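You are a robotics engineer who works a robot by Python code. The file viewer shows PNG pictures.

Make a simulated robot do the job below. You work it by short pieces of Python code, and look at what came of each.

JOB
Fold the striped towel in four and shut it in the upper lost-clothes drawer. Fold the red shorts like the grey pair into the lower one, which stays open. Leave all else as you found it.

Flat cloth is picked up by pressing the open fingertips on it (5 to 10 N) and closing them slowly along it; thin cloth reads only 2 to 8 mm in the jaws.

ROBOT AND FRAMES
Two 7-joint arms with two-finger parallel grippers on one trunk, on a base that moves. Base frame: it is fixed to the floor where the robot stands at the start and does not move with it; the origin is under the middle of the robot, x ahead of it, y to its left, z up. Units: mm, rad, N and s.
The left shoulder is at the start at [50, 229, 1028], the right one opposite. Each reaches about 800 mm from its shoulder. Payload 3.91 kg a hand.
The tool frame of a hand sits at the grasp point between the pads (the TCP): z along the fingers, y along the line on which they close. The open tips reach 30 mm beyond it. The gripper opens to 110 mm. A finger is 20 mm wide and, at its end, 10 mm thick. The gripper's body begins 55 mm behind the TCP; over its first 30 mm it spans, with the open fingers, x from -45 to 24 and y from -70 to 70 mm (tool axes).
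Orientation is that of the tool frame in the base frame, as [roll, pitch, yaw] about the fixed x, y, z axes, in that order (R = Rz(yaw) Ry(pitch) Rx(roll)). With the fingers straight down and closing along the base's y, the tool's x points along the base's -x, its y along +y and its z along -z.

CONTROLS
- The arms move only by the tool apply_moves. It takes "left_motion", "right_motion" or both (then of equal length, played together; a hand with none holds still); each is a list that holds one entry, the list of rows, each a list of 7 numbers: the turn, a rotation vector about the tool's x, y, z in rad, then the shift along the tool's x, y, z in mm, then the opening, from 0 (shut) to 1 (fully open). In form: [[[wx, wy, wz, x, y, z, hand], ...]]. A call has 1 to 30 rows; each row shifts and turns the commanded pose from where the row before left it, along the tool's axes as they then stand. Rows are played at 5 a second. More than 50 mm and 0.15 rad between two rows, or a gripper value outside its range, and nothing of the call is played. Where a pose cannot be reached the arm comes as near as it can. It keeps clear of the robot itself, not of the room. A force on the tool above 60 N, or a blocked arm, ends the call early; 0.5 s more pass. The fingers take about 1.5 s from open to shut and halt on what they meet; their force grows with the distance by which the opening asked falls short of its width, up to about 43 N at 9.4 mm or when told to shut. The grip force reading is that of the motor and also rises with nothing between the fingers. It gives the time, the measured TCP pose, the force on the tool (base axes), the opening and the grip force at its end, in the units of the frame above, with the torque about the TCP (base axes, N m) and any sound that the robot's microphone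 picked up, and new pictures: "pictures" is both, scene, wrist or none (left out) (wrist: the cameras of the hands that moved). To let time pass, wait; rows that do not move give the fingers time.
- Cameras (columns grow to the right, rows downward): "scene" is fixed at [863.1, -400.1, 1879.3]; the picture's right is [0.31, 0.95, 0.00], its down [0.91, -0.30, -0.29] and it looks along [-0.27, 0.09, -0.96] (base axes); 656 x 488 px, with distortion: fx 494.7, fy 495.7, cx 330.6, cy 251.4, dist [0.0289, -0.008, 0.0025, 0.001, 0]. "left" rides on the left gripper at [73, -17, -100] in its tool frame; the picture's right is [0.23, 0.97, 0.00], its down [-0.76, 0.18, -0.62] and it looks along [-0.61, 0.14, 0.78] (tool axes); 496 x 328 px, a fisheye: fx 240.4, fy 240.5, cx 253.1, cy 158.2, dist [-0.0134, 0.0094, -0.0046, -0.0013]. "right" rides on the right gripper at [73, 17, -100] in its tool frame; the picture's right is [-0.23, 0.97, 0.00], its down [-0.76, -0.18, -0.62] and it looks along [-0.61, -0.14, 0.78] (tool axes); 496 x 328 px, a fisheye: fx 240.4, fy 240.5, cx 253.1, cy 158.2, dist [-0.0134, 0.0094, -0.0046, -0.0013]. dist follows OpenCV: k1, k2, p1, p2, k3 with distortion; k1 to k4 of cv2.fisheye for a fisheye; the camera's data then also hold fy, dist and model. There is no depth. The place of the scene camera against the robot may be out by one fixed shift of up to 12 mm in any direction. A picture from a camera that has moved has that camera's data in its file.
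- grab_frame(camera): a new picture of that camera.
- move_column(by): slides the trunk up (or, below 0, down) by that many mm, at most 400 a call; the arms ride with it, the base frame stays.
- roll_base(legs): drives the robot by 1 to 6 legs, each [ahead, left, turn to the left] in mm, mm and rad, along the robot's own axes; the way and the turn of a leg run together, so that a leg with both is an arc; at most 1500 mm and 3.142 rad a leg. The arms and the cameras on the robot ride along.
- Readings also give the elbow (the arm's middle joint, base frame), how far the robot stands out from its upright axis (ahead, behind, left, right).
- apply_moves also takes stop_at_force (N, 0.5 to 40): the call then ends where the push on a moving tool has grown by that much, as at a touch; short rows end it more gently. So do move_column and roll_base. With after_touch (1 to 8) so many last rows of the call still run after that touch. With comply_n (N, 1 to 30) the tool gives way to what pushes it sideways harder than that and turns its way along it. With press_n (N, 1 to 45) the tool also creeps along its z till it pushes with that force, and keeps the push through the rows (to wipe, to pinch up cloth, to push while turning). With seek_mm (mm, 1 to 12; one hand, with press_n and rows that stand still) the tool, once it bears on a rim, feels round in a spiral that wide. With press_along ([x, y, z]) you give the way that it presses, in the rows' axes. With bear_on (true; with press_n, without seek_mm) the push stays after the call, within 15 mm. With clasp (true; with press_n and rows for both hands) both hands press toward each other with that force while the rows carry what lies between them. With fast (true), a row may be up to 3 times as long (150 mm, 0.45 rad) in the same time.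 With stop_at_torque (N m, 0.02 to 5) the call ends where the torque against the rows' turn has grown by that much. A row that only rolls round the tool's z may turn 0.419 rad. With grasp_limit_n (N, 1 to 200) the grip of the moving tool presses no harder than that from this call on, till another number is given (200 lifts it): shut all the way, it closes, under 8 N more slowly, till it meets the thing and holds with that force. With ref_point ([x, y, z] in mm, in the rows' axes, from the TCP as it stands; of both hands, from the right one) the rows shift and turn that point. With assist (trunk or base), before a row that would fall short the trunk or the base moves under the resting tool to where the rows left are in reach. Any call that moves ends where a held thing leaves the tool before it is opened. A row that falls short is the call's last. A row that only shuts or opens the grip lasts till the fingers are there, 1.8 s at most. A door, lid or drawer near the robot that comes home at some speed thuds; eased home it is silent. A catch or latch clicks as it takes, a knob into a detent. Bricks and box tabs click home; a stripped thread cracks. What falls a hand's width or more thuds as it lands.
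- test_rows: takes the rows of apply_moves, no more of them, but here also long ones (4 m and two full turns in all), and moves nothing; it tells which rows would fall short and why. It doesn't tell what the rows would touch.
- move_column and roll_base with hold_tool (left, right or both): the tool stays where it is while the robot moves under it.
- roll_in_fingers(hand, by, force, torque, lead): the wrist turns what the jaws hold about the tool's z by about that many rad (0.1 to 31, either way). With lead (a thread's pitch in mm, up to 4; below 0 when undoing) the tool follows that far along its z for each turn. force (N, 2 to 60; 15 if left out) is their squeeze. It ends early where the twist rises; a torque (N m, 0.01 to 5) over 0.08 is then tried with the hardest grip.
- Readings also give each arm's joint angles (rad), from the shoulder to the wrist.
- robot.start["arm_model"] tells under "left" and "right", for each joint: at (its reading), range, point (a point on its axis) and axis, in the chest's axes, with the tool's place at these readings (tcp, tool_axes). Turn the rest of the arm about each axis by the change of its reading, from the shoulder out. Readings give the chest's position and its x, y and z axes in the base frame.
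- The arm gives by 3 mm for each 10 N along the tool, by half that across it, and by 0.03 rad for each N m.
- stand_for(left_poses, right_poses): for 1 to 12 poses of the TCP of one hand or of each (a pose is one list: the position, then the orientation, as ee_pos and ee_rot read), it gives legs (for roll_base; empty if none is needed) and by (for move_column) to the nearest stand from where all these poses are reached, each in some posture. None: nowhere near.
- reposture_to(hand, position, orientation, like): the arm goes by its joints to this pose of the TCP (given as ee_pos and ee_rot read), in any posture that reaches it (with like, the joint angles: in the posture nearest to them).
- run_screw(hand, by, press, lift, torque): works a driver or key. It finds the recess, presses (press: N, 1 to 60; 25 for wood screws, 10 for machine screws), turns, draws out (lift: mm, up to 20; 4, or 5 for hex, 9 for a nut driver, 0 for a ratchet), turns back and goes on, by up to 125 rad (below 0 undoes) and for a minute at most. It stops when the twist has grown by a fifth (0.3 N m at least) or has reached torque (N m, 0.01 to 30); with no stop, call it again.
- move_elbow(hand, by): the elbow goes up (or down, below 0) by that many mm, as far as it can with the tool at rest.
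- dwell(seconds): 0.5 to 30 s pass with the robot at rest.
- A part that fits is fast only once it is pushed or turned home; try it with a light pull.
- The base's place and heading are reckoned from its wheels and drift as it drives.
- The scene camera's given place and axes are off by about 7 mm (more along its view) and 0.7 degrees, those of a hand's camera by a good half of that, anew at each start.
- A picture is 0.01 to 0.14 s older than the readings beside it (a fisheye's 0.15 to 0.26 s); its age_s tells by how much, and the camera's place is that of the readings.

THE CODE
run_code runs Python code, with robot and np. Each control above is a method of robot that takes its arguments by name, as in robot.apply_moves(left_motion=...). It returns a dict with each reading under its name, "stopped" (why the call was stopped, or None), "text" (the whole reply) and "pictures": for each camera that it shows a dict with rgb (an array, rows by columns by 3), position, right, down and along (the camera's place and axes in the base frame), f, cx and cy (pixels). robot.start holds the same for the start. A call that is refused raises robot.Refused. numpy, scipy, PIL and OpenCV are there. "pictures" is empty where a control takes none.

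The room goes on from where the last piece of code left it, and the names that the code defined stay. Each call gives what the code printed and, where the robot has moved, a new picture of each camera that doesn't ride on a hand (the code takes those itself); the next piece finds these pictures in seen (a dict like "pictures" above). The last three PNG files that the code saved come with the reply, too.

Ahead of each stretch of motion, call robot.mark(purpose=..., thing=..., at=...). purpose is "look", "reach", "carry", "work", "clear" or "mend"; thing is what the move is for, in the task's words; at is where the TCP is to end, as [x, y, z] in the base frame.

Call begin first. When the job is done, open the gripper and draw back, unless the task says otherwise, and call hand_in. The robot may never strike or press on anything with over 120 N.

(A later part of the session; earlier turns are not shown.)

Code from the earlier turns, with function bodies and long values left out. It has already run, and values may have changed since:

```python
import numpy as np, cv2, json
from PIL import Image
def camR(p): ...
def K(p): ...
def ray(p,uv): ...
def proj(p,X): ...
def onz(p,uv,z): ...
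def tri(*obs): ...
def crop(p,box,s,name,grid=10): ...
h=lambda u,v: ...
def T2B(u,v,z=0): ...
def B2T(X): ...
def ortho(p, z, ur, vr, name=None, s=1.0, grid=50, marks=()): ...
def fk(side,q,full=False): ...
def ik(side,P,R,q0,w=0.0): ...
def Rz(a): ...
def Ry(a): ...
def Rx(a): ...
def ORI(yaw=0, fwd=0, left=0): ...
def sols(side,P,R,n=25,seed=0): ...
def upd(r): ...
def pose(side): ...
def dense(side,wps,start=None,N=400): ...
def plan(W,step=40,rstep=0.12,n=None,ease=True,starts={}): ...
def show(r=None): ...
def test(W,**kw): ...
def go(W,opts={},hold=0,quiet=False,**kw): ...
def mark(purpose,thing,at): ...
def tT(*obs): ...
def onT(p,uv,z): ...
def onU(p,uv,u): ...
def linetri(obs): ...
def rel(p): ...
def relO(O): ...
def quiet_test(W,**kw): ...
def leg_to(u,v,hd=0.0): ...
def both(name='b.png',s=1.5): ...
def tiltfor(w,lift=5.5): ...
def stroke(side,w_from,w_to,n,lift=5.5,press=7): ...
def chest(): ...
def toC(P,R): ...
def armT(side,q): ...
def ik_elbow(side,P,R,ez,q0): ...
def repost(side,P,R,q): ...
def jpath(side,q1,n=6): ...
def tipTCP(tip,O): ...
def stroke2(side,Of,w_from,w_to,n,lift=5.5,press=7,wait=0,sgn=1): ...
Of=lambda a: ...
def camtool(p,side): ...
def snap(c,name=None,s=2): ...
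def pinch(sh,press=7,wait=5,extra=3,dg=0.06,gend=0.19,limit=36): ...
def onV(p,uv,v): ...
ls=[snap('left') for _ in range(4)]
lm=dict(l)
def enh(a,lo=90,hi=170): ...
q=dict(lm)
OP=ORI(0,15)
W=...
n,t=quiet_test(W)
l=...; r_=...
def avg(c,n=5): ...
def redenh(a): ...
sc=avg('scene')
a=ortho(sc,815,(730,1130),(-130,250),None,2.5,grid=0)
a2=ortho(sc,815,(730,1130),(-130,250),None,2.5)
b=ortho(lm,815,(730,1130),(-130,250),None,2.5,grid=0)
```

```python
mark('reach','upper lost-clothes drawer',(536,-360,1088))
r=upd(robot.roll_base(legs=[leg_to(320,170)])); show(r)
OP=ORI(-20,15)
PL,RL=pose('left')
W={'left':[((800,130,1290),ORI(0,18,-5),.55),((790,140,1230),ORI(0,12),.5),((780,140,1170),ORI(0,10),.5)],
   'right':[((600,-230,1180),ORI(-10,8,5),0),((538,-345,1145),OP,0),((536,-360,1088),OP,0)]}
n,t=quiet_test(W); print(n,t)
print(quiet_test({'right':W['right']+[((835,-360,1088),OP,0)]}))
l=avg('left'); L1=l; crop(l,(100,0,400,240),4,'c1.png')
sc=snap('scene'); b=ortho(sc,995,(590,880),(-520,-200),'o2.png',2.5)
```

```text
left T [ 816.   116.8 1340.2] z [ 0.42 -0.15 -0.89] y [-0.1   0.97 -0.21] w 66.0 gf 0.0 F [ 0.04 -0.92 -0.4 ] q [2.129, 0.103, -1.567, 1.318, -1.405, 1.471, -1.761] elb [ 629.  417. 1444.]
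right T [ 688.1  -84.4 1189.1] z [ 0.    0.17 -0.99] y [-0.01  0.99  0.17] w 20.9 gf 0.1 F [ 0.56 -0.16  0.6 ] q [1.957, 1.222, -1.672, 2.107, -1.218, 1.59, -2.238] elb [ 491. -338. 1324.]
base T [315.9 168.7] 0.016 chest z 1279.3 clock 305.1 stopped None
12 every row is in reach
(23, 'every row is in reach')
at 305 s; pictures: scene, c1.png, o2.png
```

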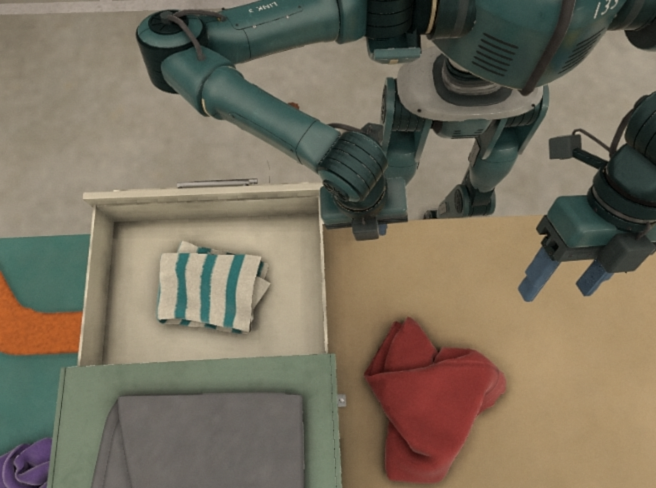

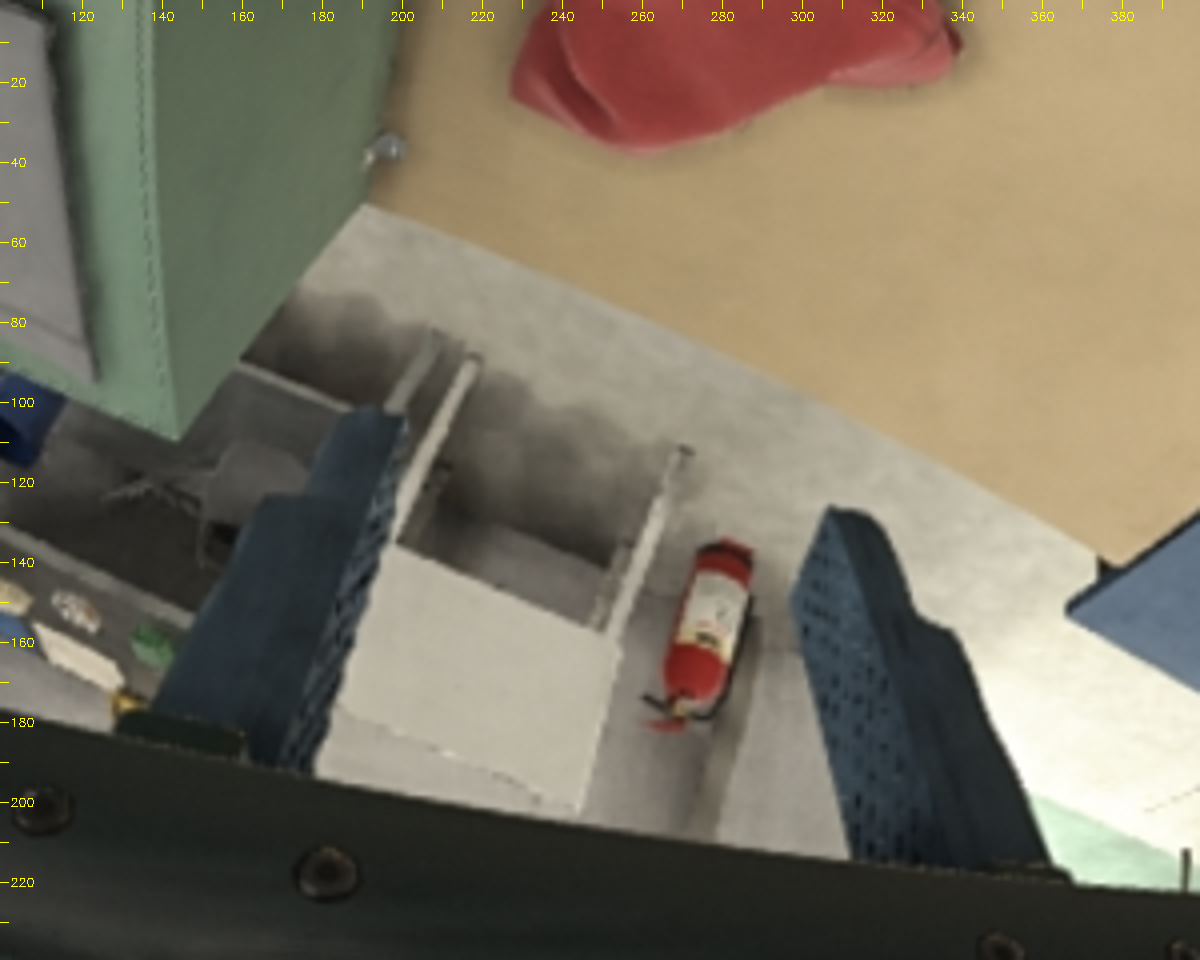

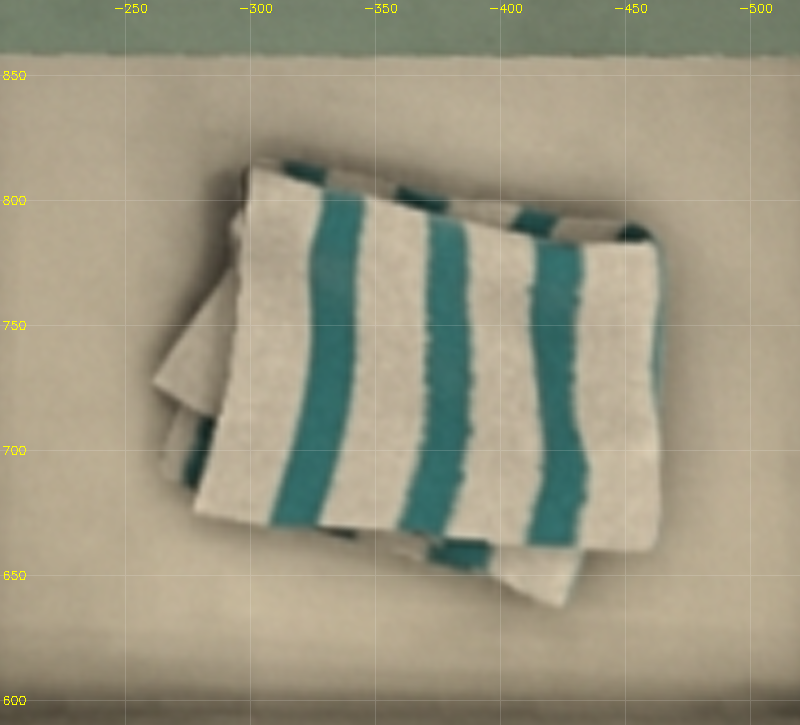

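```python
OC=ORI(-16,0,8)
W={'left':[((800,130,1290),ORI(0,12,-5),.55),((790,140,1230),ORI(0,5),.5),((800,150,1170),ORI(0,0),.5)],
   'right':[((715,-190,1170),ORI(-8,0,8),0.1),((735,-258,1115),OC,0),((735,-262,1062),OC,0)]}
n,t=quiet_test(W); print(n,t)
if 'every row' in t:
    mark('mend','striped towel',(735,-265,1018))
    go(W)
    r_=snap('right','c2.png',3); sc=snap('scene'); l=avg('left'); L2=l; Image.fromarray(l['rgb']).resize((1488,984),Image.LANCZOS).save('c1.png')
    a=ortho(r_,990,(620,840),(-400,-200),'o.png',4,grid=20)
```

```text
9 every row is in reach
left T [ 800.1  149.9 1169.7] z [-0. -0. -1.] y [ 0.  1. -0.] w 56.0 gf 0.1 F [-0.18 -0.46 -0.1 ] q [1.826, 0.106, -1.672, 1.306, -1.307, 1.566, -1.969] elb [ 667.  419. 1355.]
right T [ 735.  -262.1 1061.7] z [-0.    0.14 -0.99] y [0.27 0.95 0.13] w 0.0 gf 33.5 F [ 0.27 -0.24  0.6 ] q [1.656, 1.408, -1.761, 1.696, -1.435, 1.428, -2.581] elb [ 444. -357. 1281.]
base T [315.9 168.9] 0.016 chest z 1279.3 clock 307.4 stopped None
  > left joints allow a turn about the tool's z of: [1.047, -5.411]
  > right joints allow a turn about the tool's z of: [5.585, -0.349]
at 307 s; pictures: scene, c2.png, c1.png, o.png
```

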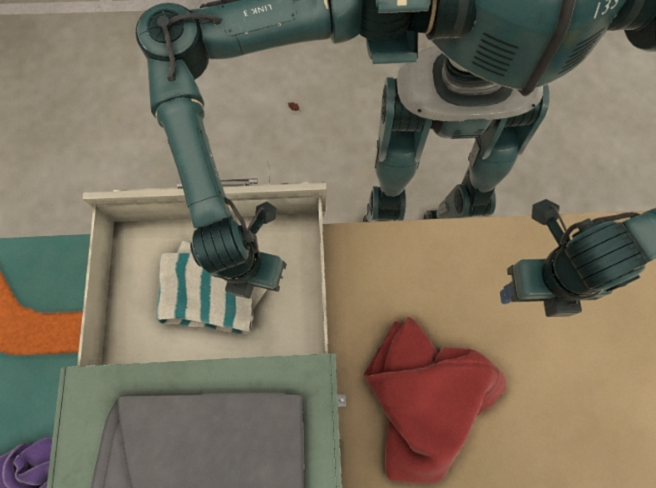

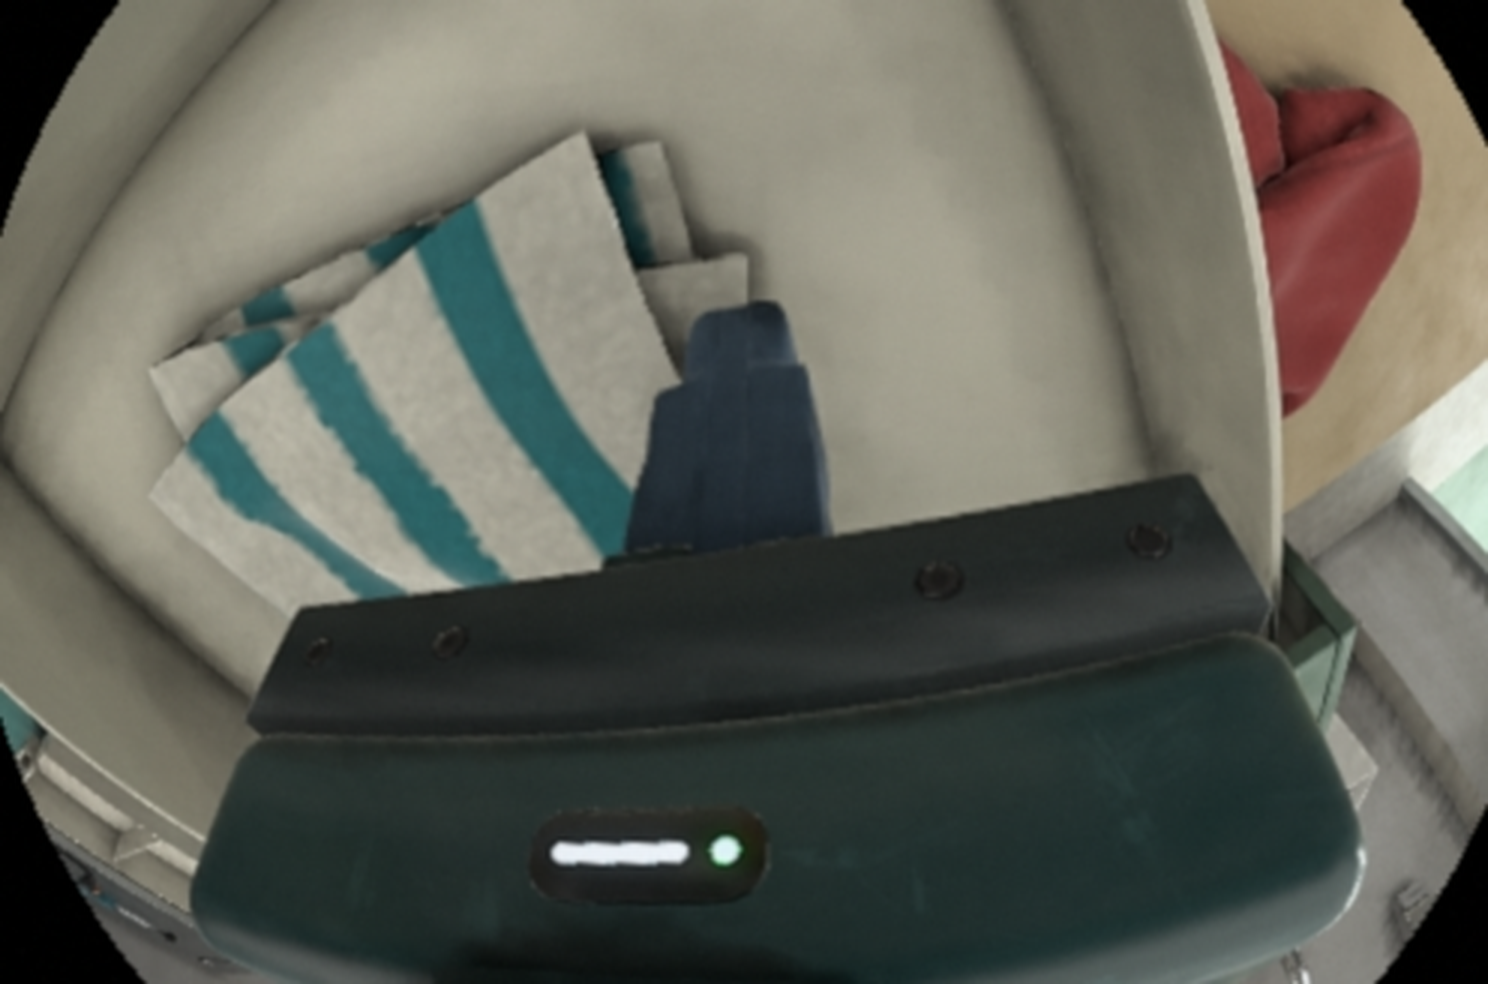

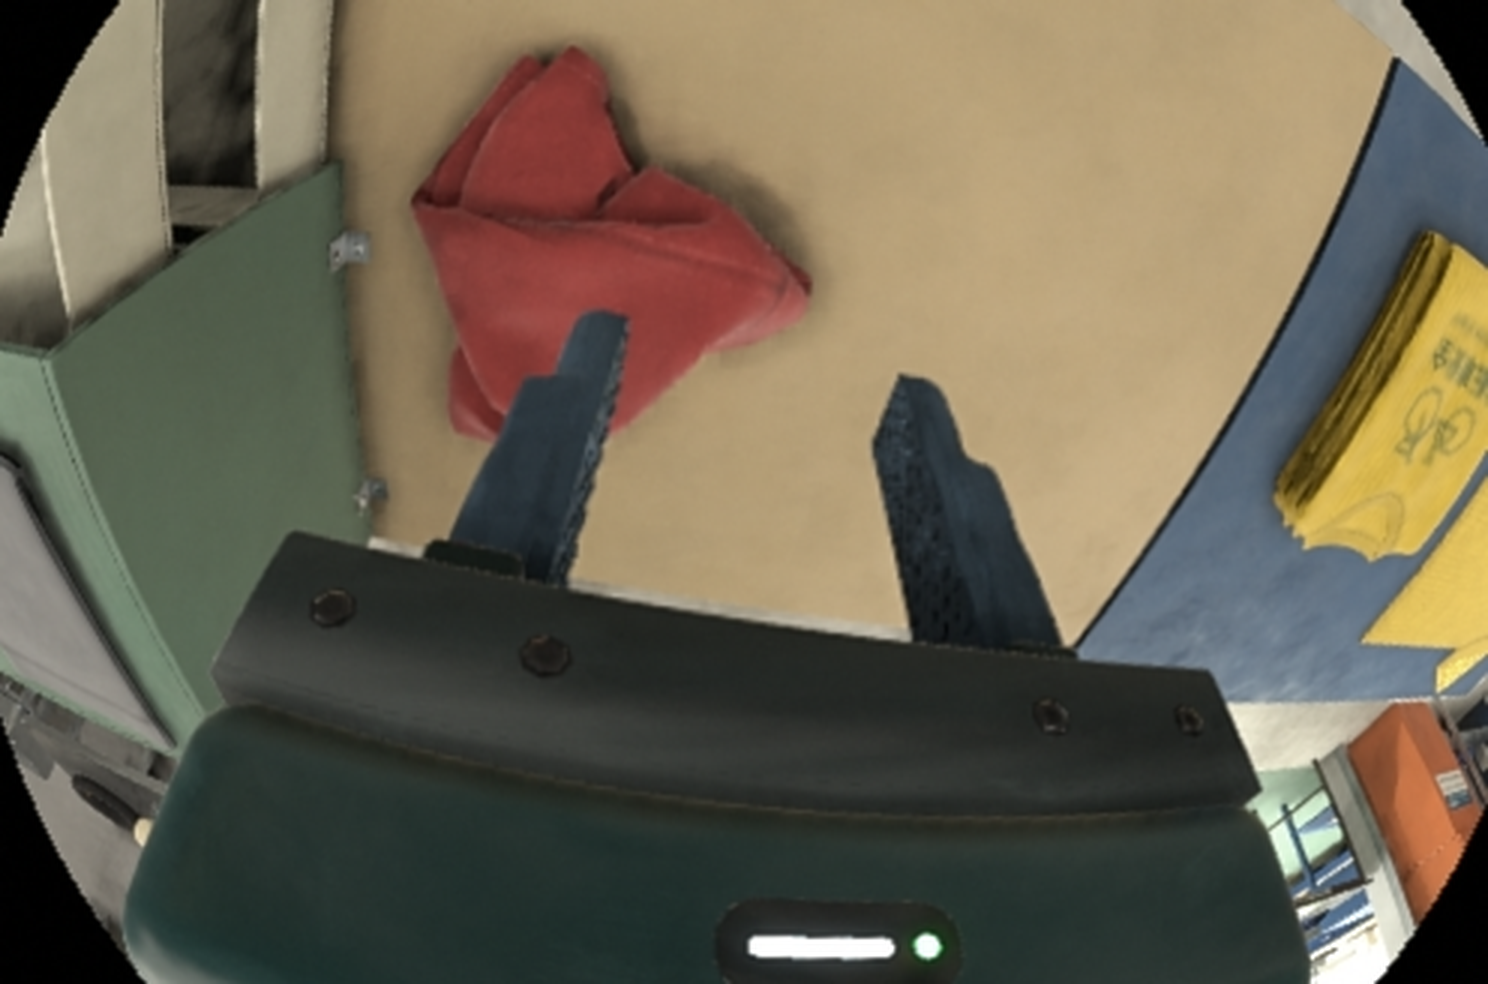

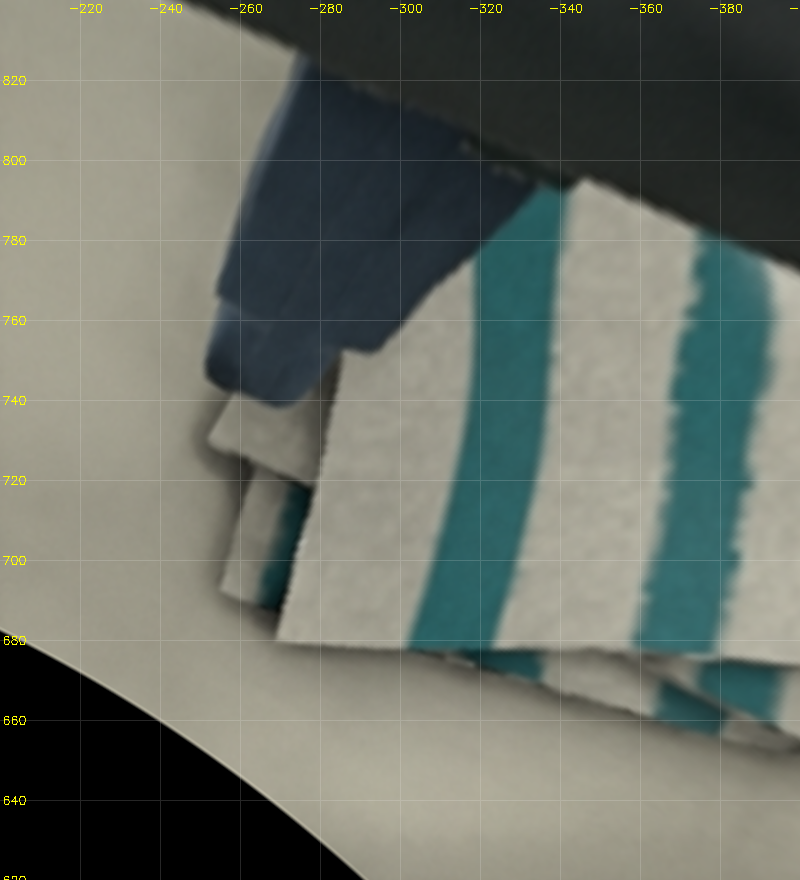

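```python
go({'right':[((735.7,-257.5,1021),OC,0)]},step=20)
P,R=pose('right'); d=R.T@np.array([-36,9.5,0])/5
r=upd(robot.apply_moves(right_motion=[[[0]*7]*5+[[0,0,0,float(d[0]),float(d[1]),float(d[2]),0]]*5],press_n=3.5)); show(r)
r_=snap('right','c2.png',3); sc=snap('scene')
a=ortho(r_,990,(620,840),(-400,-200),'o.png',4,grid=20)
```

```text
left T [ 799.2  150.  1170.6] z [ 0. -0. -1.] y [ 0.  1. -0.] w 56.0 gf 0.1 F [ 0.05 -0.19 -0.1 ] q [1.824, 0.106, -1.672, 1.306, -1.309, 1.567, -1.967] elb [ 667.  419. 1356.]
right T [ 736.3 -258.  1025.2] z [ 0.    0.14 -0.99] y [0.27 0.95 0.13] w 0.0 gf 33.1 F [-0.56 -2.12 10.2 ] q [1.653, 1.381, -1.876, 1.682, -1.445, 1.306, -2.583] elb [ 452. -355. 1280.]
base T [315.9 168.9] 0.016 chest z 1279.4 clock 308.5 stopped None
  > right joints allow a turn about the tool's z of: [5.585, -0.349]
left T [ 799.7  149.9 1170.4] z [ 0. -0. -1.] y [ 0.  1. -0.] w 56.0 gf 0.1 F [-0.09 -0.44 -0.2 ] q [1.826, 0.106, -1.67, 1.307, -1.307, 1.567, -1.967] elb [ 667.  419. 1356.]
right T [ 700.5 -248.2 1026.1] z [ 0.    0.14 -0.99] y [0.27 0.95 0.13] w 0.0 gf 33.3 F [ 0.91 -0.69  2.4 ] q [1.648, 1.487, -1.862, 1.841, -1.489, 1.314, -2.525] elb [ 421. -362. 1277.]
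base T [315.9 168.9] 0.016 chest z 1279.4 clock 310.9 stopped None
  > right joints allow a turn about the tool's z of: [5.411, -0.349]
at 311 s; pictures: scene, c2.png, o.png
```

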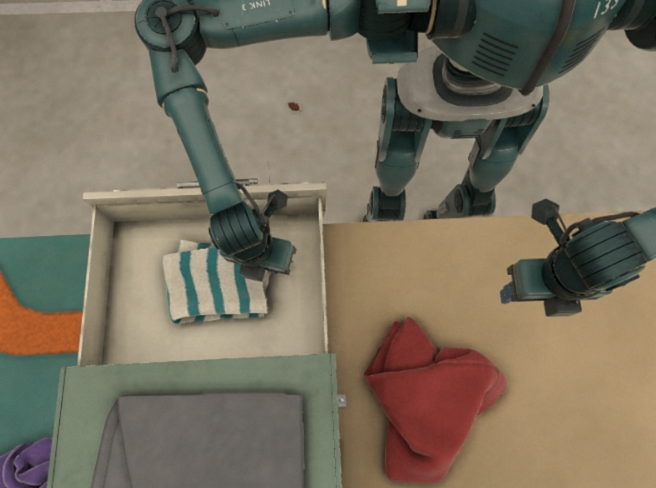

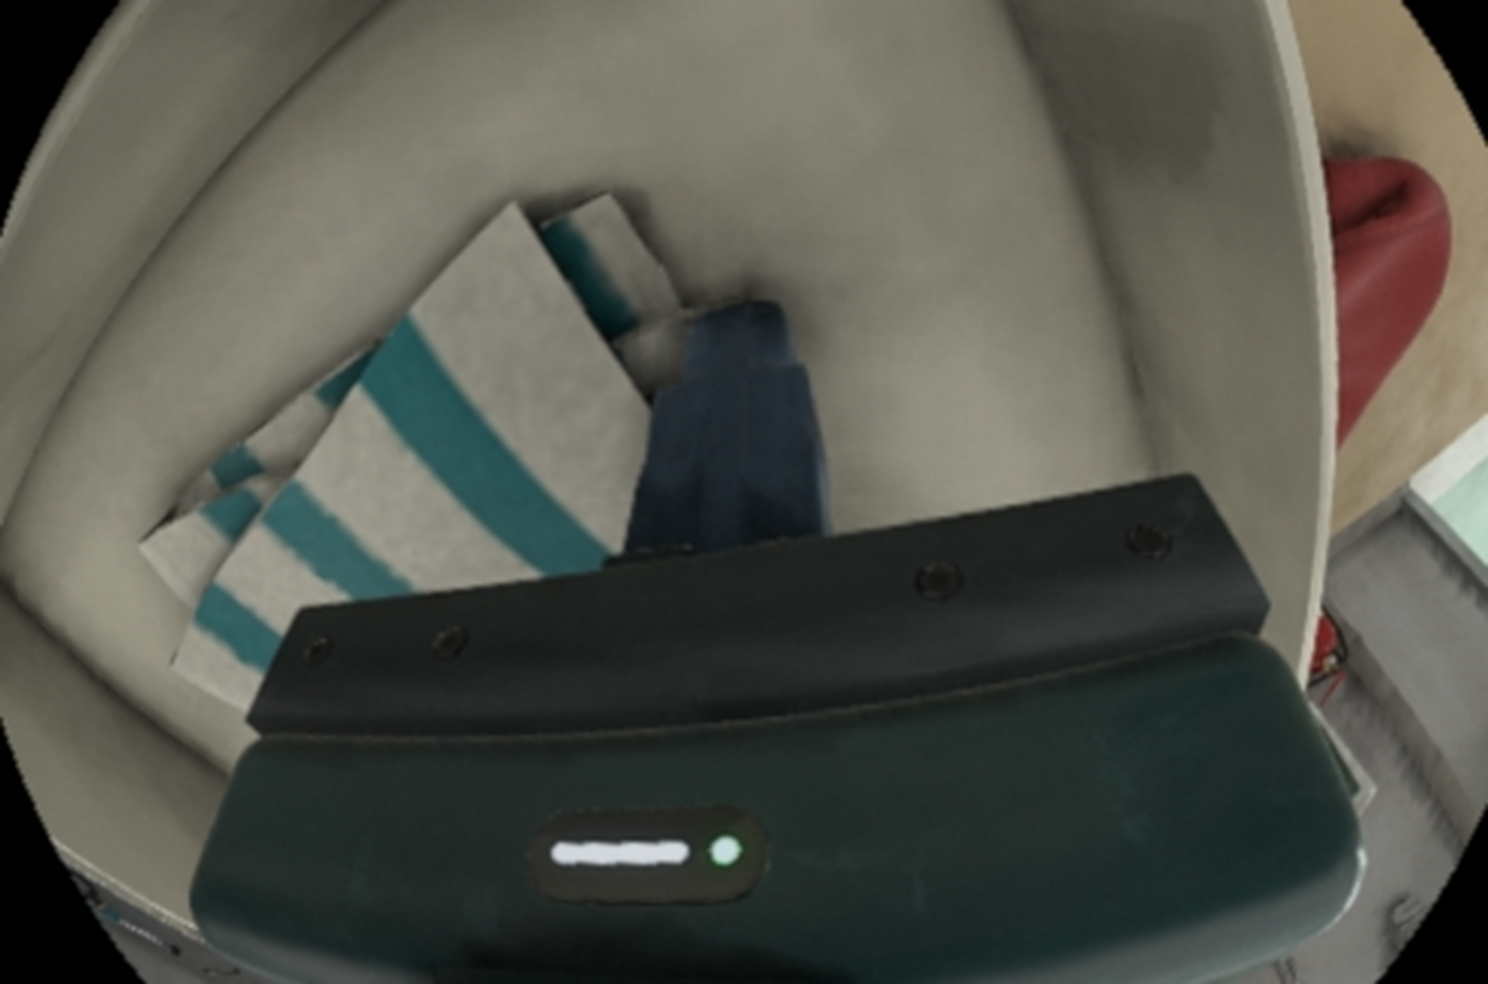

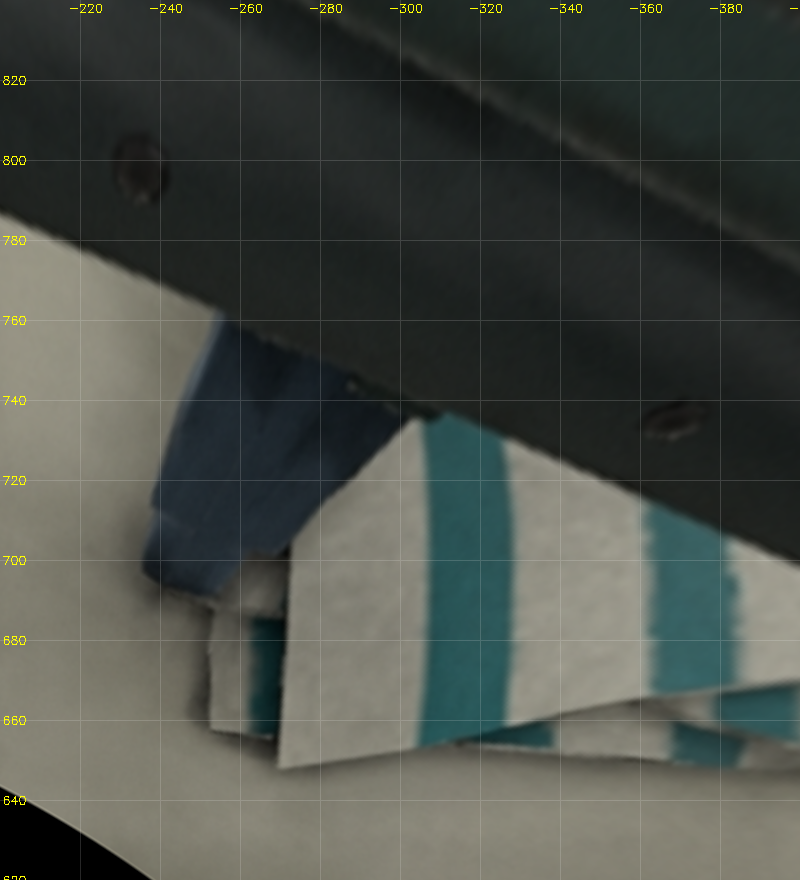

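```python
OP=ORI(-20,15)
W={'right':[((700,-248,1075),OC,0),((670,-270,1150),ORI(-18,4,5),0),((570,-330,1165),ORI(-20,12,0),0),((538,-355,1135),OP,0),((536,-360,1090),OP,0)]}
n,t=quiet_test(W); print(n,t)
if 'every row' in t:
    mark('reach','upper lost-clothes drawer',(536,-360,1090))
    go(W)
    r_=snap('right','c2.png',2); sc=avg('scene'); b=ortho(sc,995,(590,880),(-520,-200),'o2.png',2.5)
```

```text
11 every row is in reach
left T [ 799.8  149.7 1170.5] z [ 0. -0. -1.] y [ 0.  1. -0.] w 56.0 gf 0.1 F [ 0.2  -0.36 -0.2 ] q [1.826, 0.106, -1.67, 1.307, -1.309, 1.567, -1.967] elb [ 667.  419. 1356.]
right T [ 534.2 -360.7 1088.7] z [ 0.26  0.   -0.97] y [0.33 0.94 0.09] w 0.0 gf 33.2 F [-0.05  0.19  0.5 ] q [1.943, 2.297, -1.738, 2.145, -1.676, 1.538, -2.92] elb [ 197. -303. 1207.]
base T [315.9 168.9] 0.016 chest z 1279.6 clock 313.5 stopped None
  > right joints allow a turn about the tool's z of: [5.934, 0.0]
at 314 s; pictures: scene, c2.png, o2.png
```

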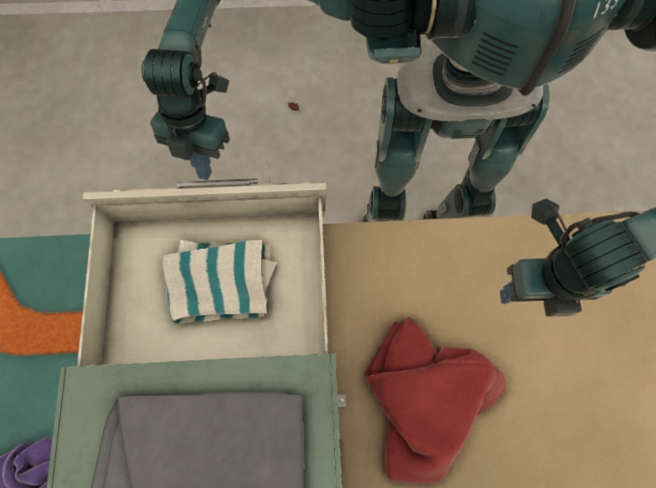

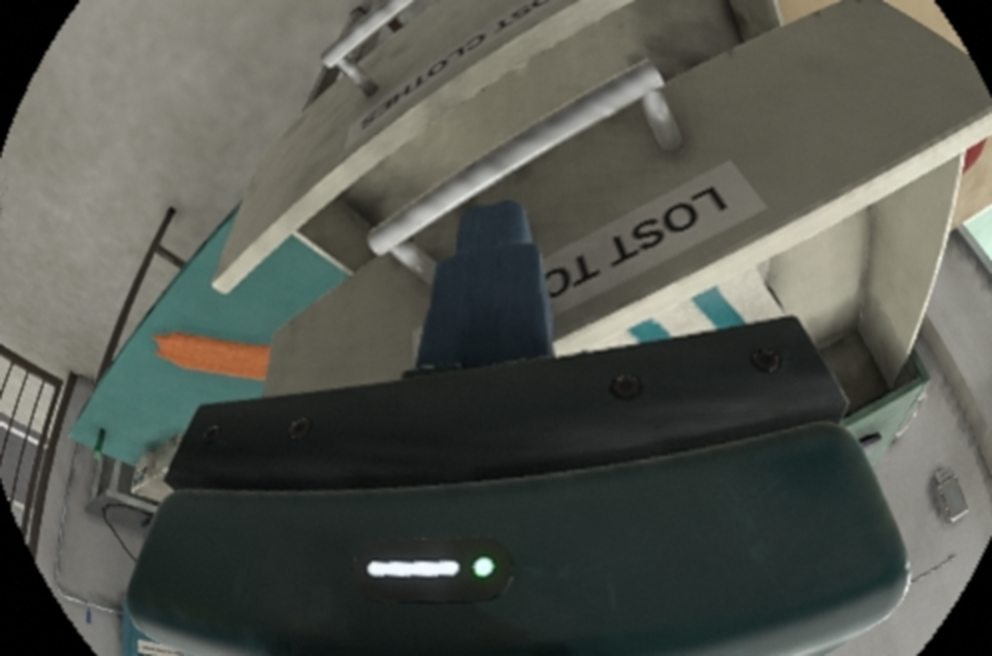

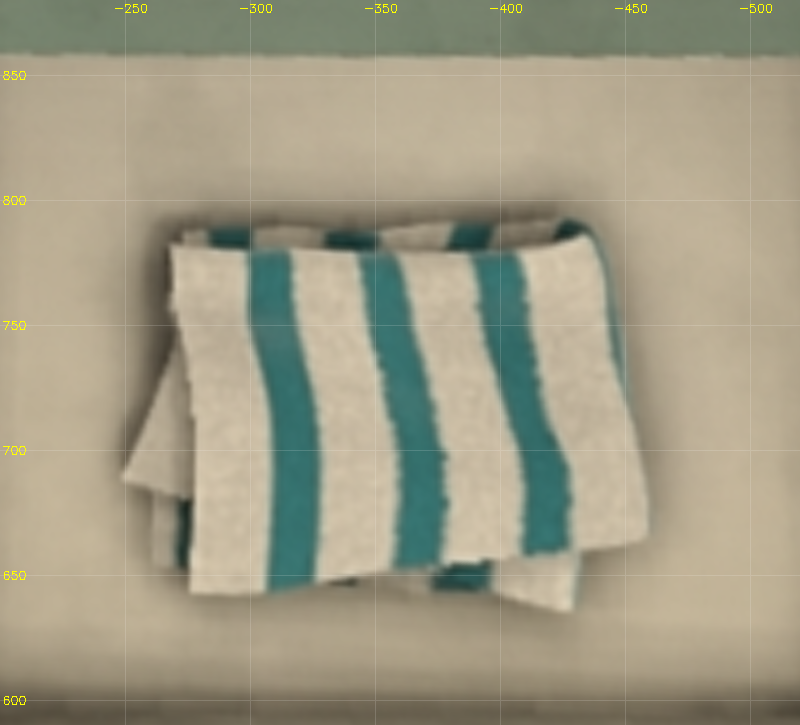

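```python
W={'right':[((552,-360,1089),OP,0),((600,-360,1089),OP,0),((795,-360,1089),OP,0)]}
n,t=quiet_test({'right':W['right']+[((850,-360,1089),OP,0)]},step=25); print(n,t)
if 'every row' in t:
    mark('work','upper lost-clothes drawer',(829,-360,1089))
    go({'right':[((556,-360,1089),OP,0)]},step=12,quiet=True)
    r=go({'right':[((795,-360,1089),OP,0)]},step=25)
    if not r['stopped']:
        r=go({'right':[((848,-360,1089),OP,0)]},step=5,opts={'stop_at_force':14}); print(r['text'][:600])
    r_=snap('right','c2.png',2); sc=snap('scene','s.png')
```

```text
16 every row is in reach
left T [ 798.2  150.7 1170.9] z [ 0. -0. -1.] y [ 0.  1. -0.] w 56.0 gf 0.1 F [-0.09 -0.44 -0.3 ] q [1.824, 0.106, -1.672, 1.307, -1.309, 1.566, -1.967] elb [ 667.  419. 1356.]
right T [ 789.5 -357.6 1090.8] z [ 0.24  0.01 -0.97] y [0.33 0.94 0.09] w 0.0 gf 33.2 F [-12.83   3.36   5.3 ] q [1.881, 1.4, -1.958, 1.457, -1.517, 1.251, -2.735] elb [ 445. -357. 1295.]
base T [315.9 168.9] 0.016 chest z 1280.2 clock 317.5 stopped None
  > right joints allow a turn about the tool's z of: [5.585, -0.175]
left T [ 798.7  150.5 1171. ] z [ 0. -0. -1.] y [ 0.  1. -0.] w 56.0 gf 0.1 F [-0.06 -0.53 -0.3 ] q [1.827, 0.106, -1.669, 1.306, -1.306, 1.571, -1.969] elb [ 667.  419. 1355.]
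right T [ 834.2 -357.4 1090.5] z [ 0.24  0.01 -0.97] y [0.32 0.94 0.09] w 0.0 gf 33.3 F [-8.59  1.09  5.7 ] q [1.885, 1.23, -2.028, 1.248, -1.405, 1.213, -2.81] elb [ 492. -340. 1307.]
base T [316.1 168.8] 0.016 chest z 1277.8 clock 320.9 stopped stopped in row 14 (right hand): the force on the tool changed by as much as was asked; the commanded pose now lies on the row's line, as far along as the tool got
  > right joints allow a turn about the tool's z of: [5.76, -0.175]
  > heard: thud
  > stopped in row 14 (right hand): the force on the tool changed by as much as was asked; the commanded pose now lies on the row's line, as far along as the tool got
clock: 320.9
left_ee_pos: [810.2, -63.9, 1171.0]
left_ee_rot: [-3.14, 0.002, 2.876]
left_contact_force: [-0.2, -0.5, -0.3]
left_ft_torque: [0.07, -0.03, -0.01]
left_grip_width: 56.0
left_grip_force: 0.1
left_joint angles: [1.827, 0.106, -1.669, 1.306, -1.306, 1.571, -1.969]
left_elbow: [753.0, 229.9, 1355.1]
right_ee_pos: [711.5, -563.4, 1090.5]
right_ee_rot: [3.047, 0.222, 2.529]
right_contact_force: [-8.0, 3.3, 5.7]
right_ft_torque: [0.1, 0.16, 0.07]
right_grip_width: 0.0
right_grip_force: 33.3
right_joint angles: [1.885, 1.23, -2.028, 1.248, -1.405, 1.213, -2.81]
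right_elbow: [385.8, -457.0
at 321 s; pictures: scene, c2.png, s.png
```

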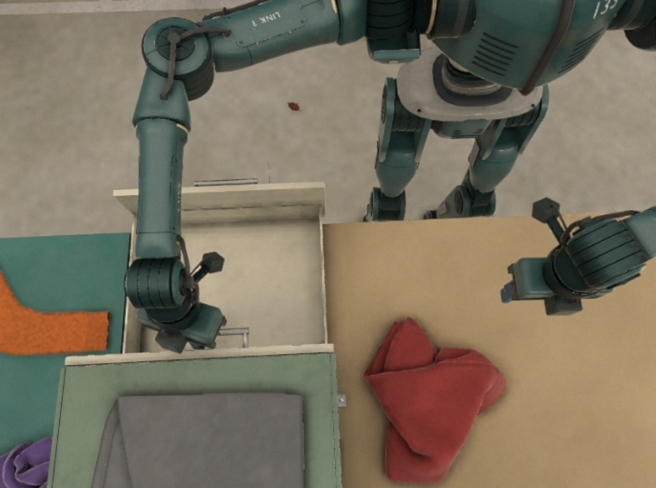

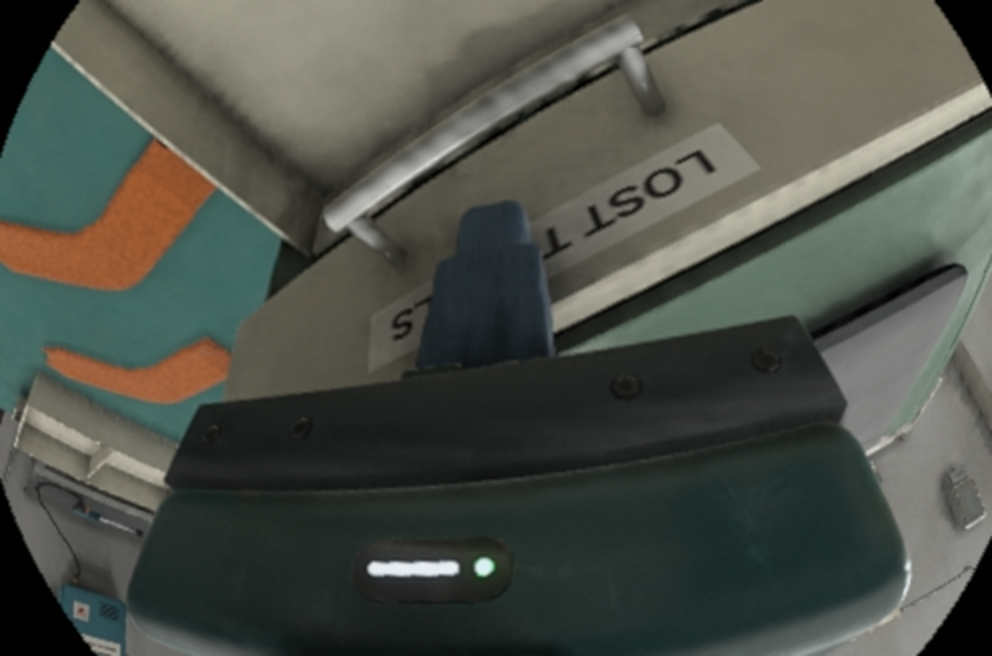

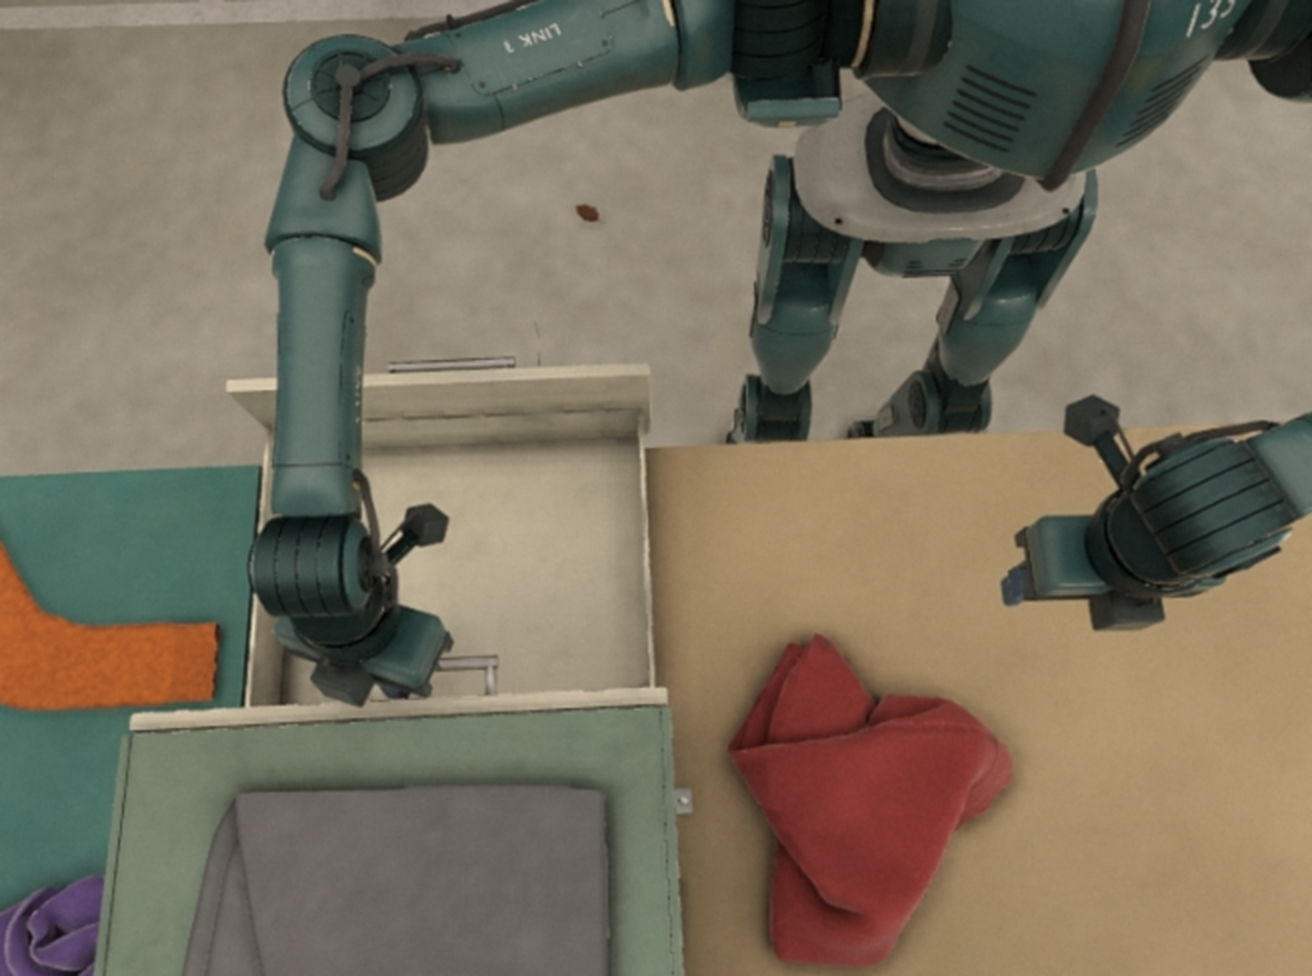

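```python
s0=robot.start['pictures']['scene']
a=s0['rgb'][310:380,200:345]; b=sc['rgb'][310:380,200:345]
Image.fromarray(np.vstack([a,b])).resize((145*7,140*7),Image.LANCZOS).save('c.png')
b=ortho(L2,830,(730,1130),(-130,250),None,2.5,grid=0)
Image.fromarray(np.hstack([ortho(L2,830,(730,1130),(-130,250),None,2.5),redenh(b)])).save('o2.png')
```

```text
at 321 s; pictures: c.png, o2.png
```

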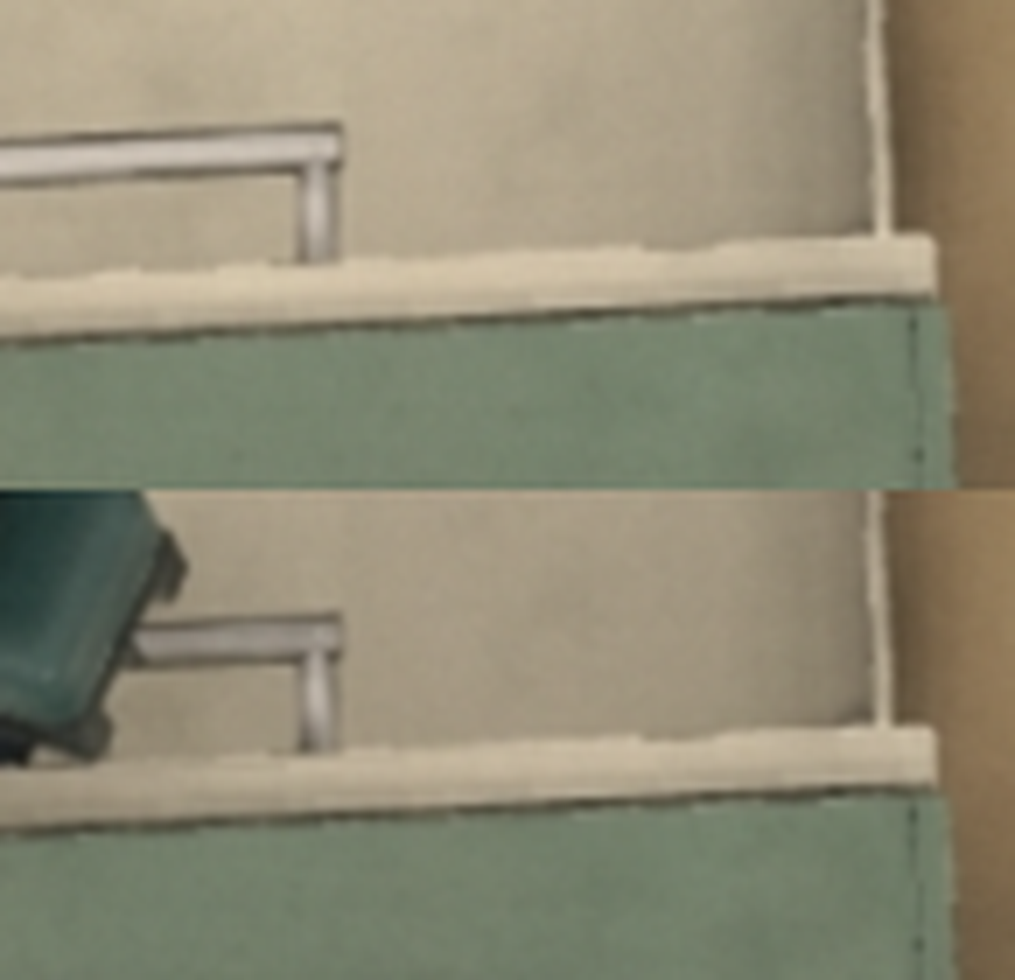

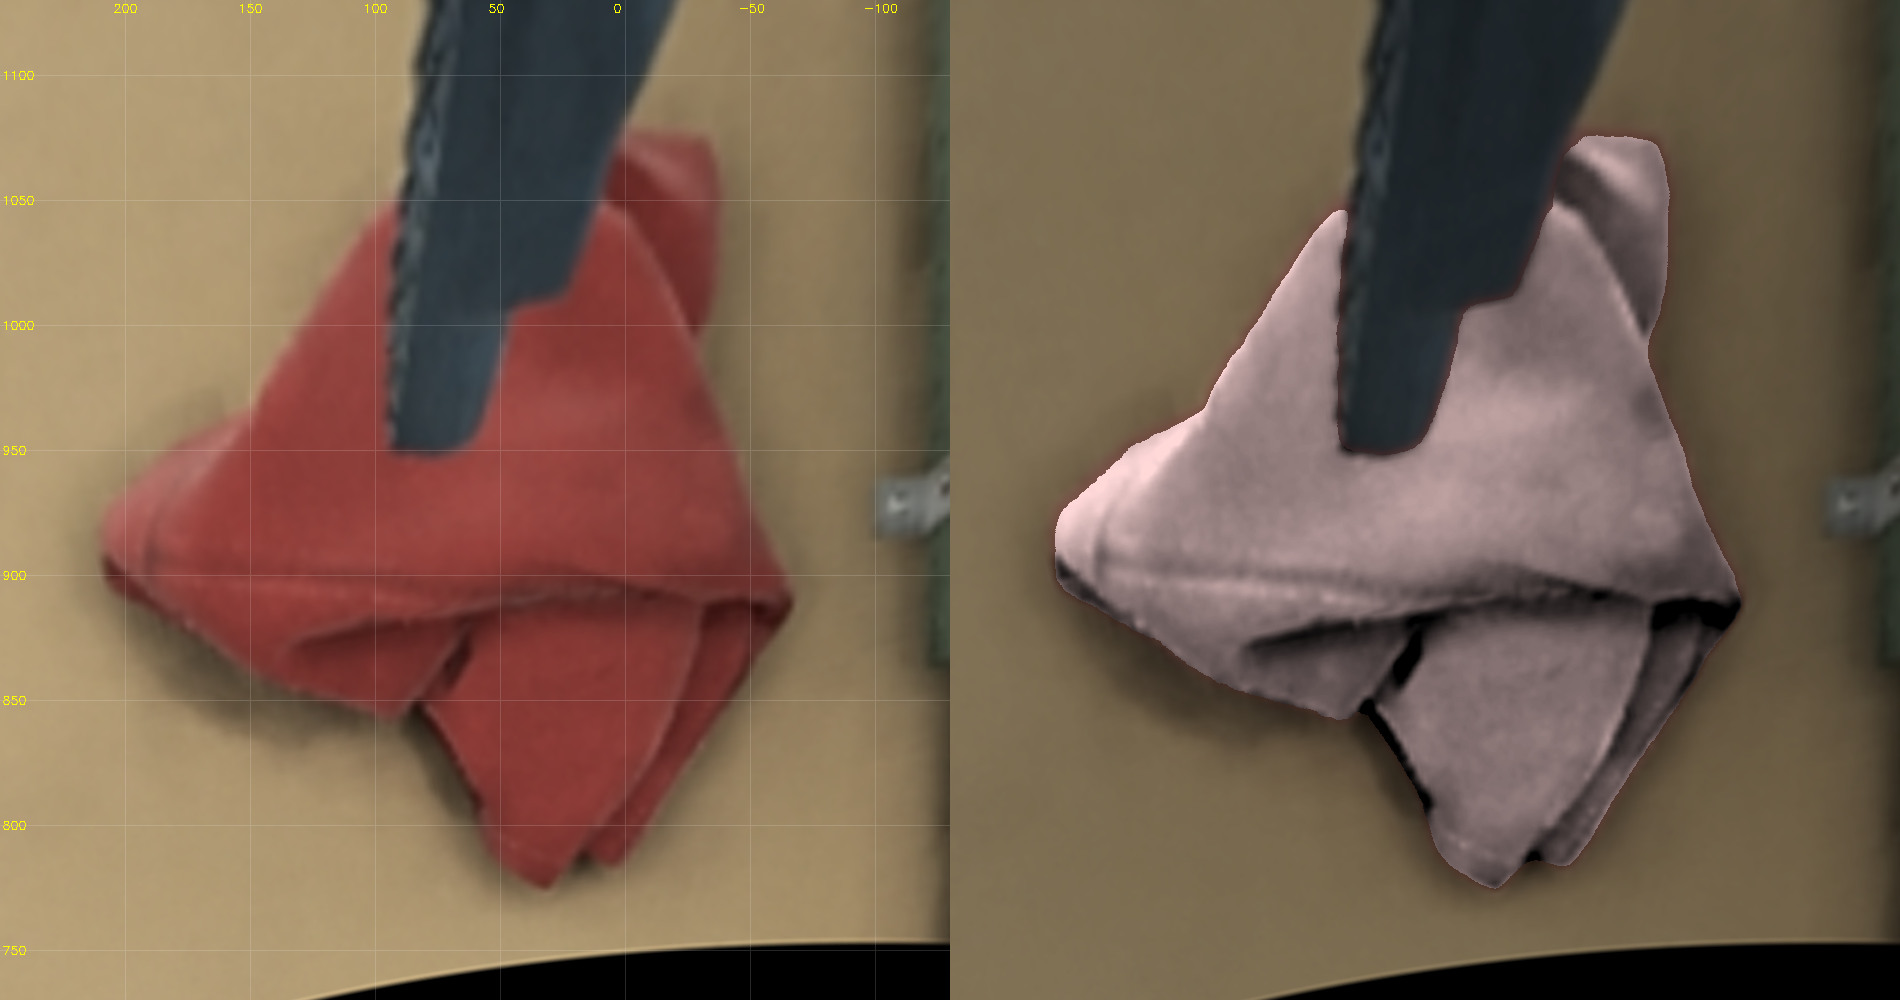

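```python
W={'right':[((805,-352,1105),OP,0.05),((760,-250,1140),ORI(-10,8),.3),((770,-80,1100),ORI(0,3),.6),((830,-10,990),ORI(0,0),.7)],
   'left':[((805,155,1150),ORI(0),.52),((815,170,1100),ORI(0),.6),((830,195,1040),ORI(0),.7),((850,215,985),ORI(0,0,-10),.7)]}
n,t=quiet_test(W); print(n,t)
if 'every row' in t:
    mark('reach','red shorts',(830,-10,990))
    go(W)
    l=avg('left'); r_=avg('right'); L3,R3=l,r_
    Image.fromarray(l['rgb']).resize((1488,984),Image.LANCZOS).save('c1.png'); Image.fromarray(r_['rgb']).resize((1488,984),Image.LANCZOS).save('c2.png')
```

```text
15 every row is in reach
left T [850.5 214.  983.1] z [-0.   -0.17 -0.99] y [ 0.    0.99 -0.17] w 76.4 gf 0.0 F [-0.38 -0.52 -0.2 ] q [1.468, 0.276, -1.768, 1.227, -1.478, 1.19, -2.229] elb [ 667.  472. 1243.]
right T [835.4 -11.1 986.9] z [ 0.01 -0.   -1.  ] y [ 0.  1. -0.] w 76.7 gf 0.1 F [ 0.18 -0.26  0.3 ] q [1.644, 0.593, -2.012, 1.489, -1.48, 1.176, -2.258] elb [ 640. -211. 1290.]
base T [315.9 168.9] 0.016 chest z 1278.5 clock 324.5 stopped None
  > left joints allow a turn about the tool's z of: [0.698, -5.236]
  > right joints allow a turn about the tool's z of: [5.411, -0.698]
at 325 s; pictures: scene, c1.png, c2.png
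```

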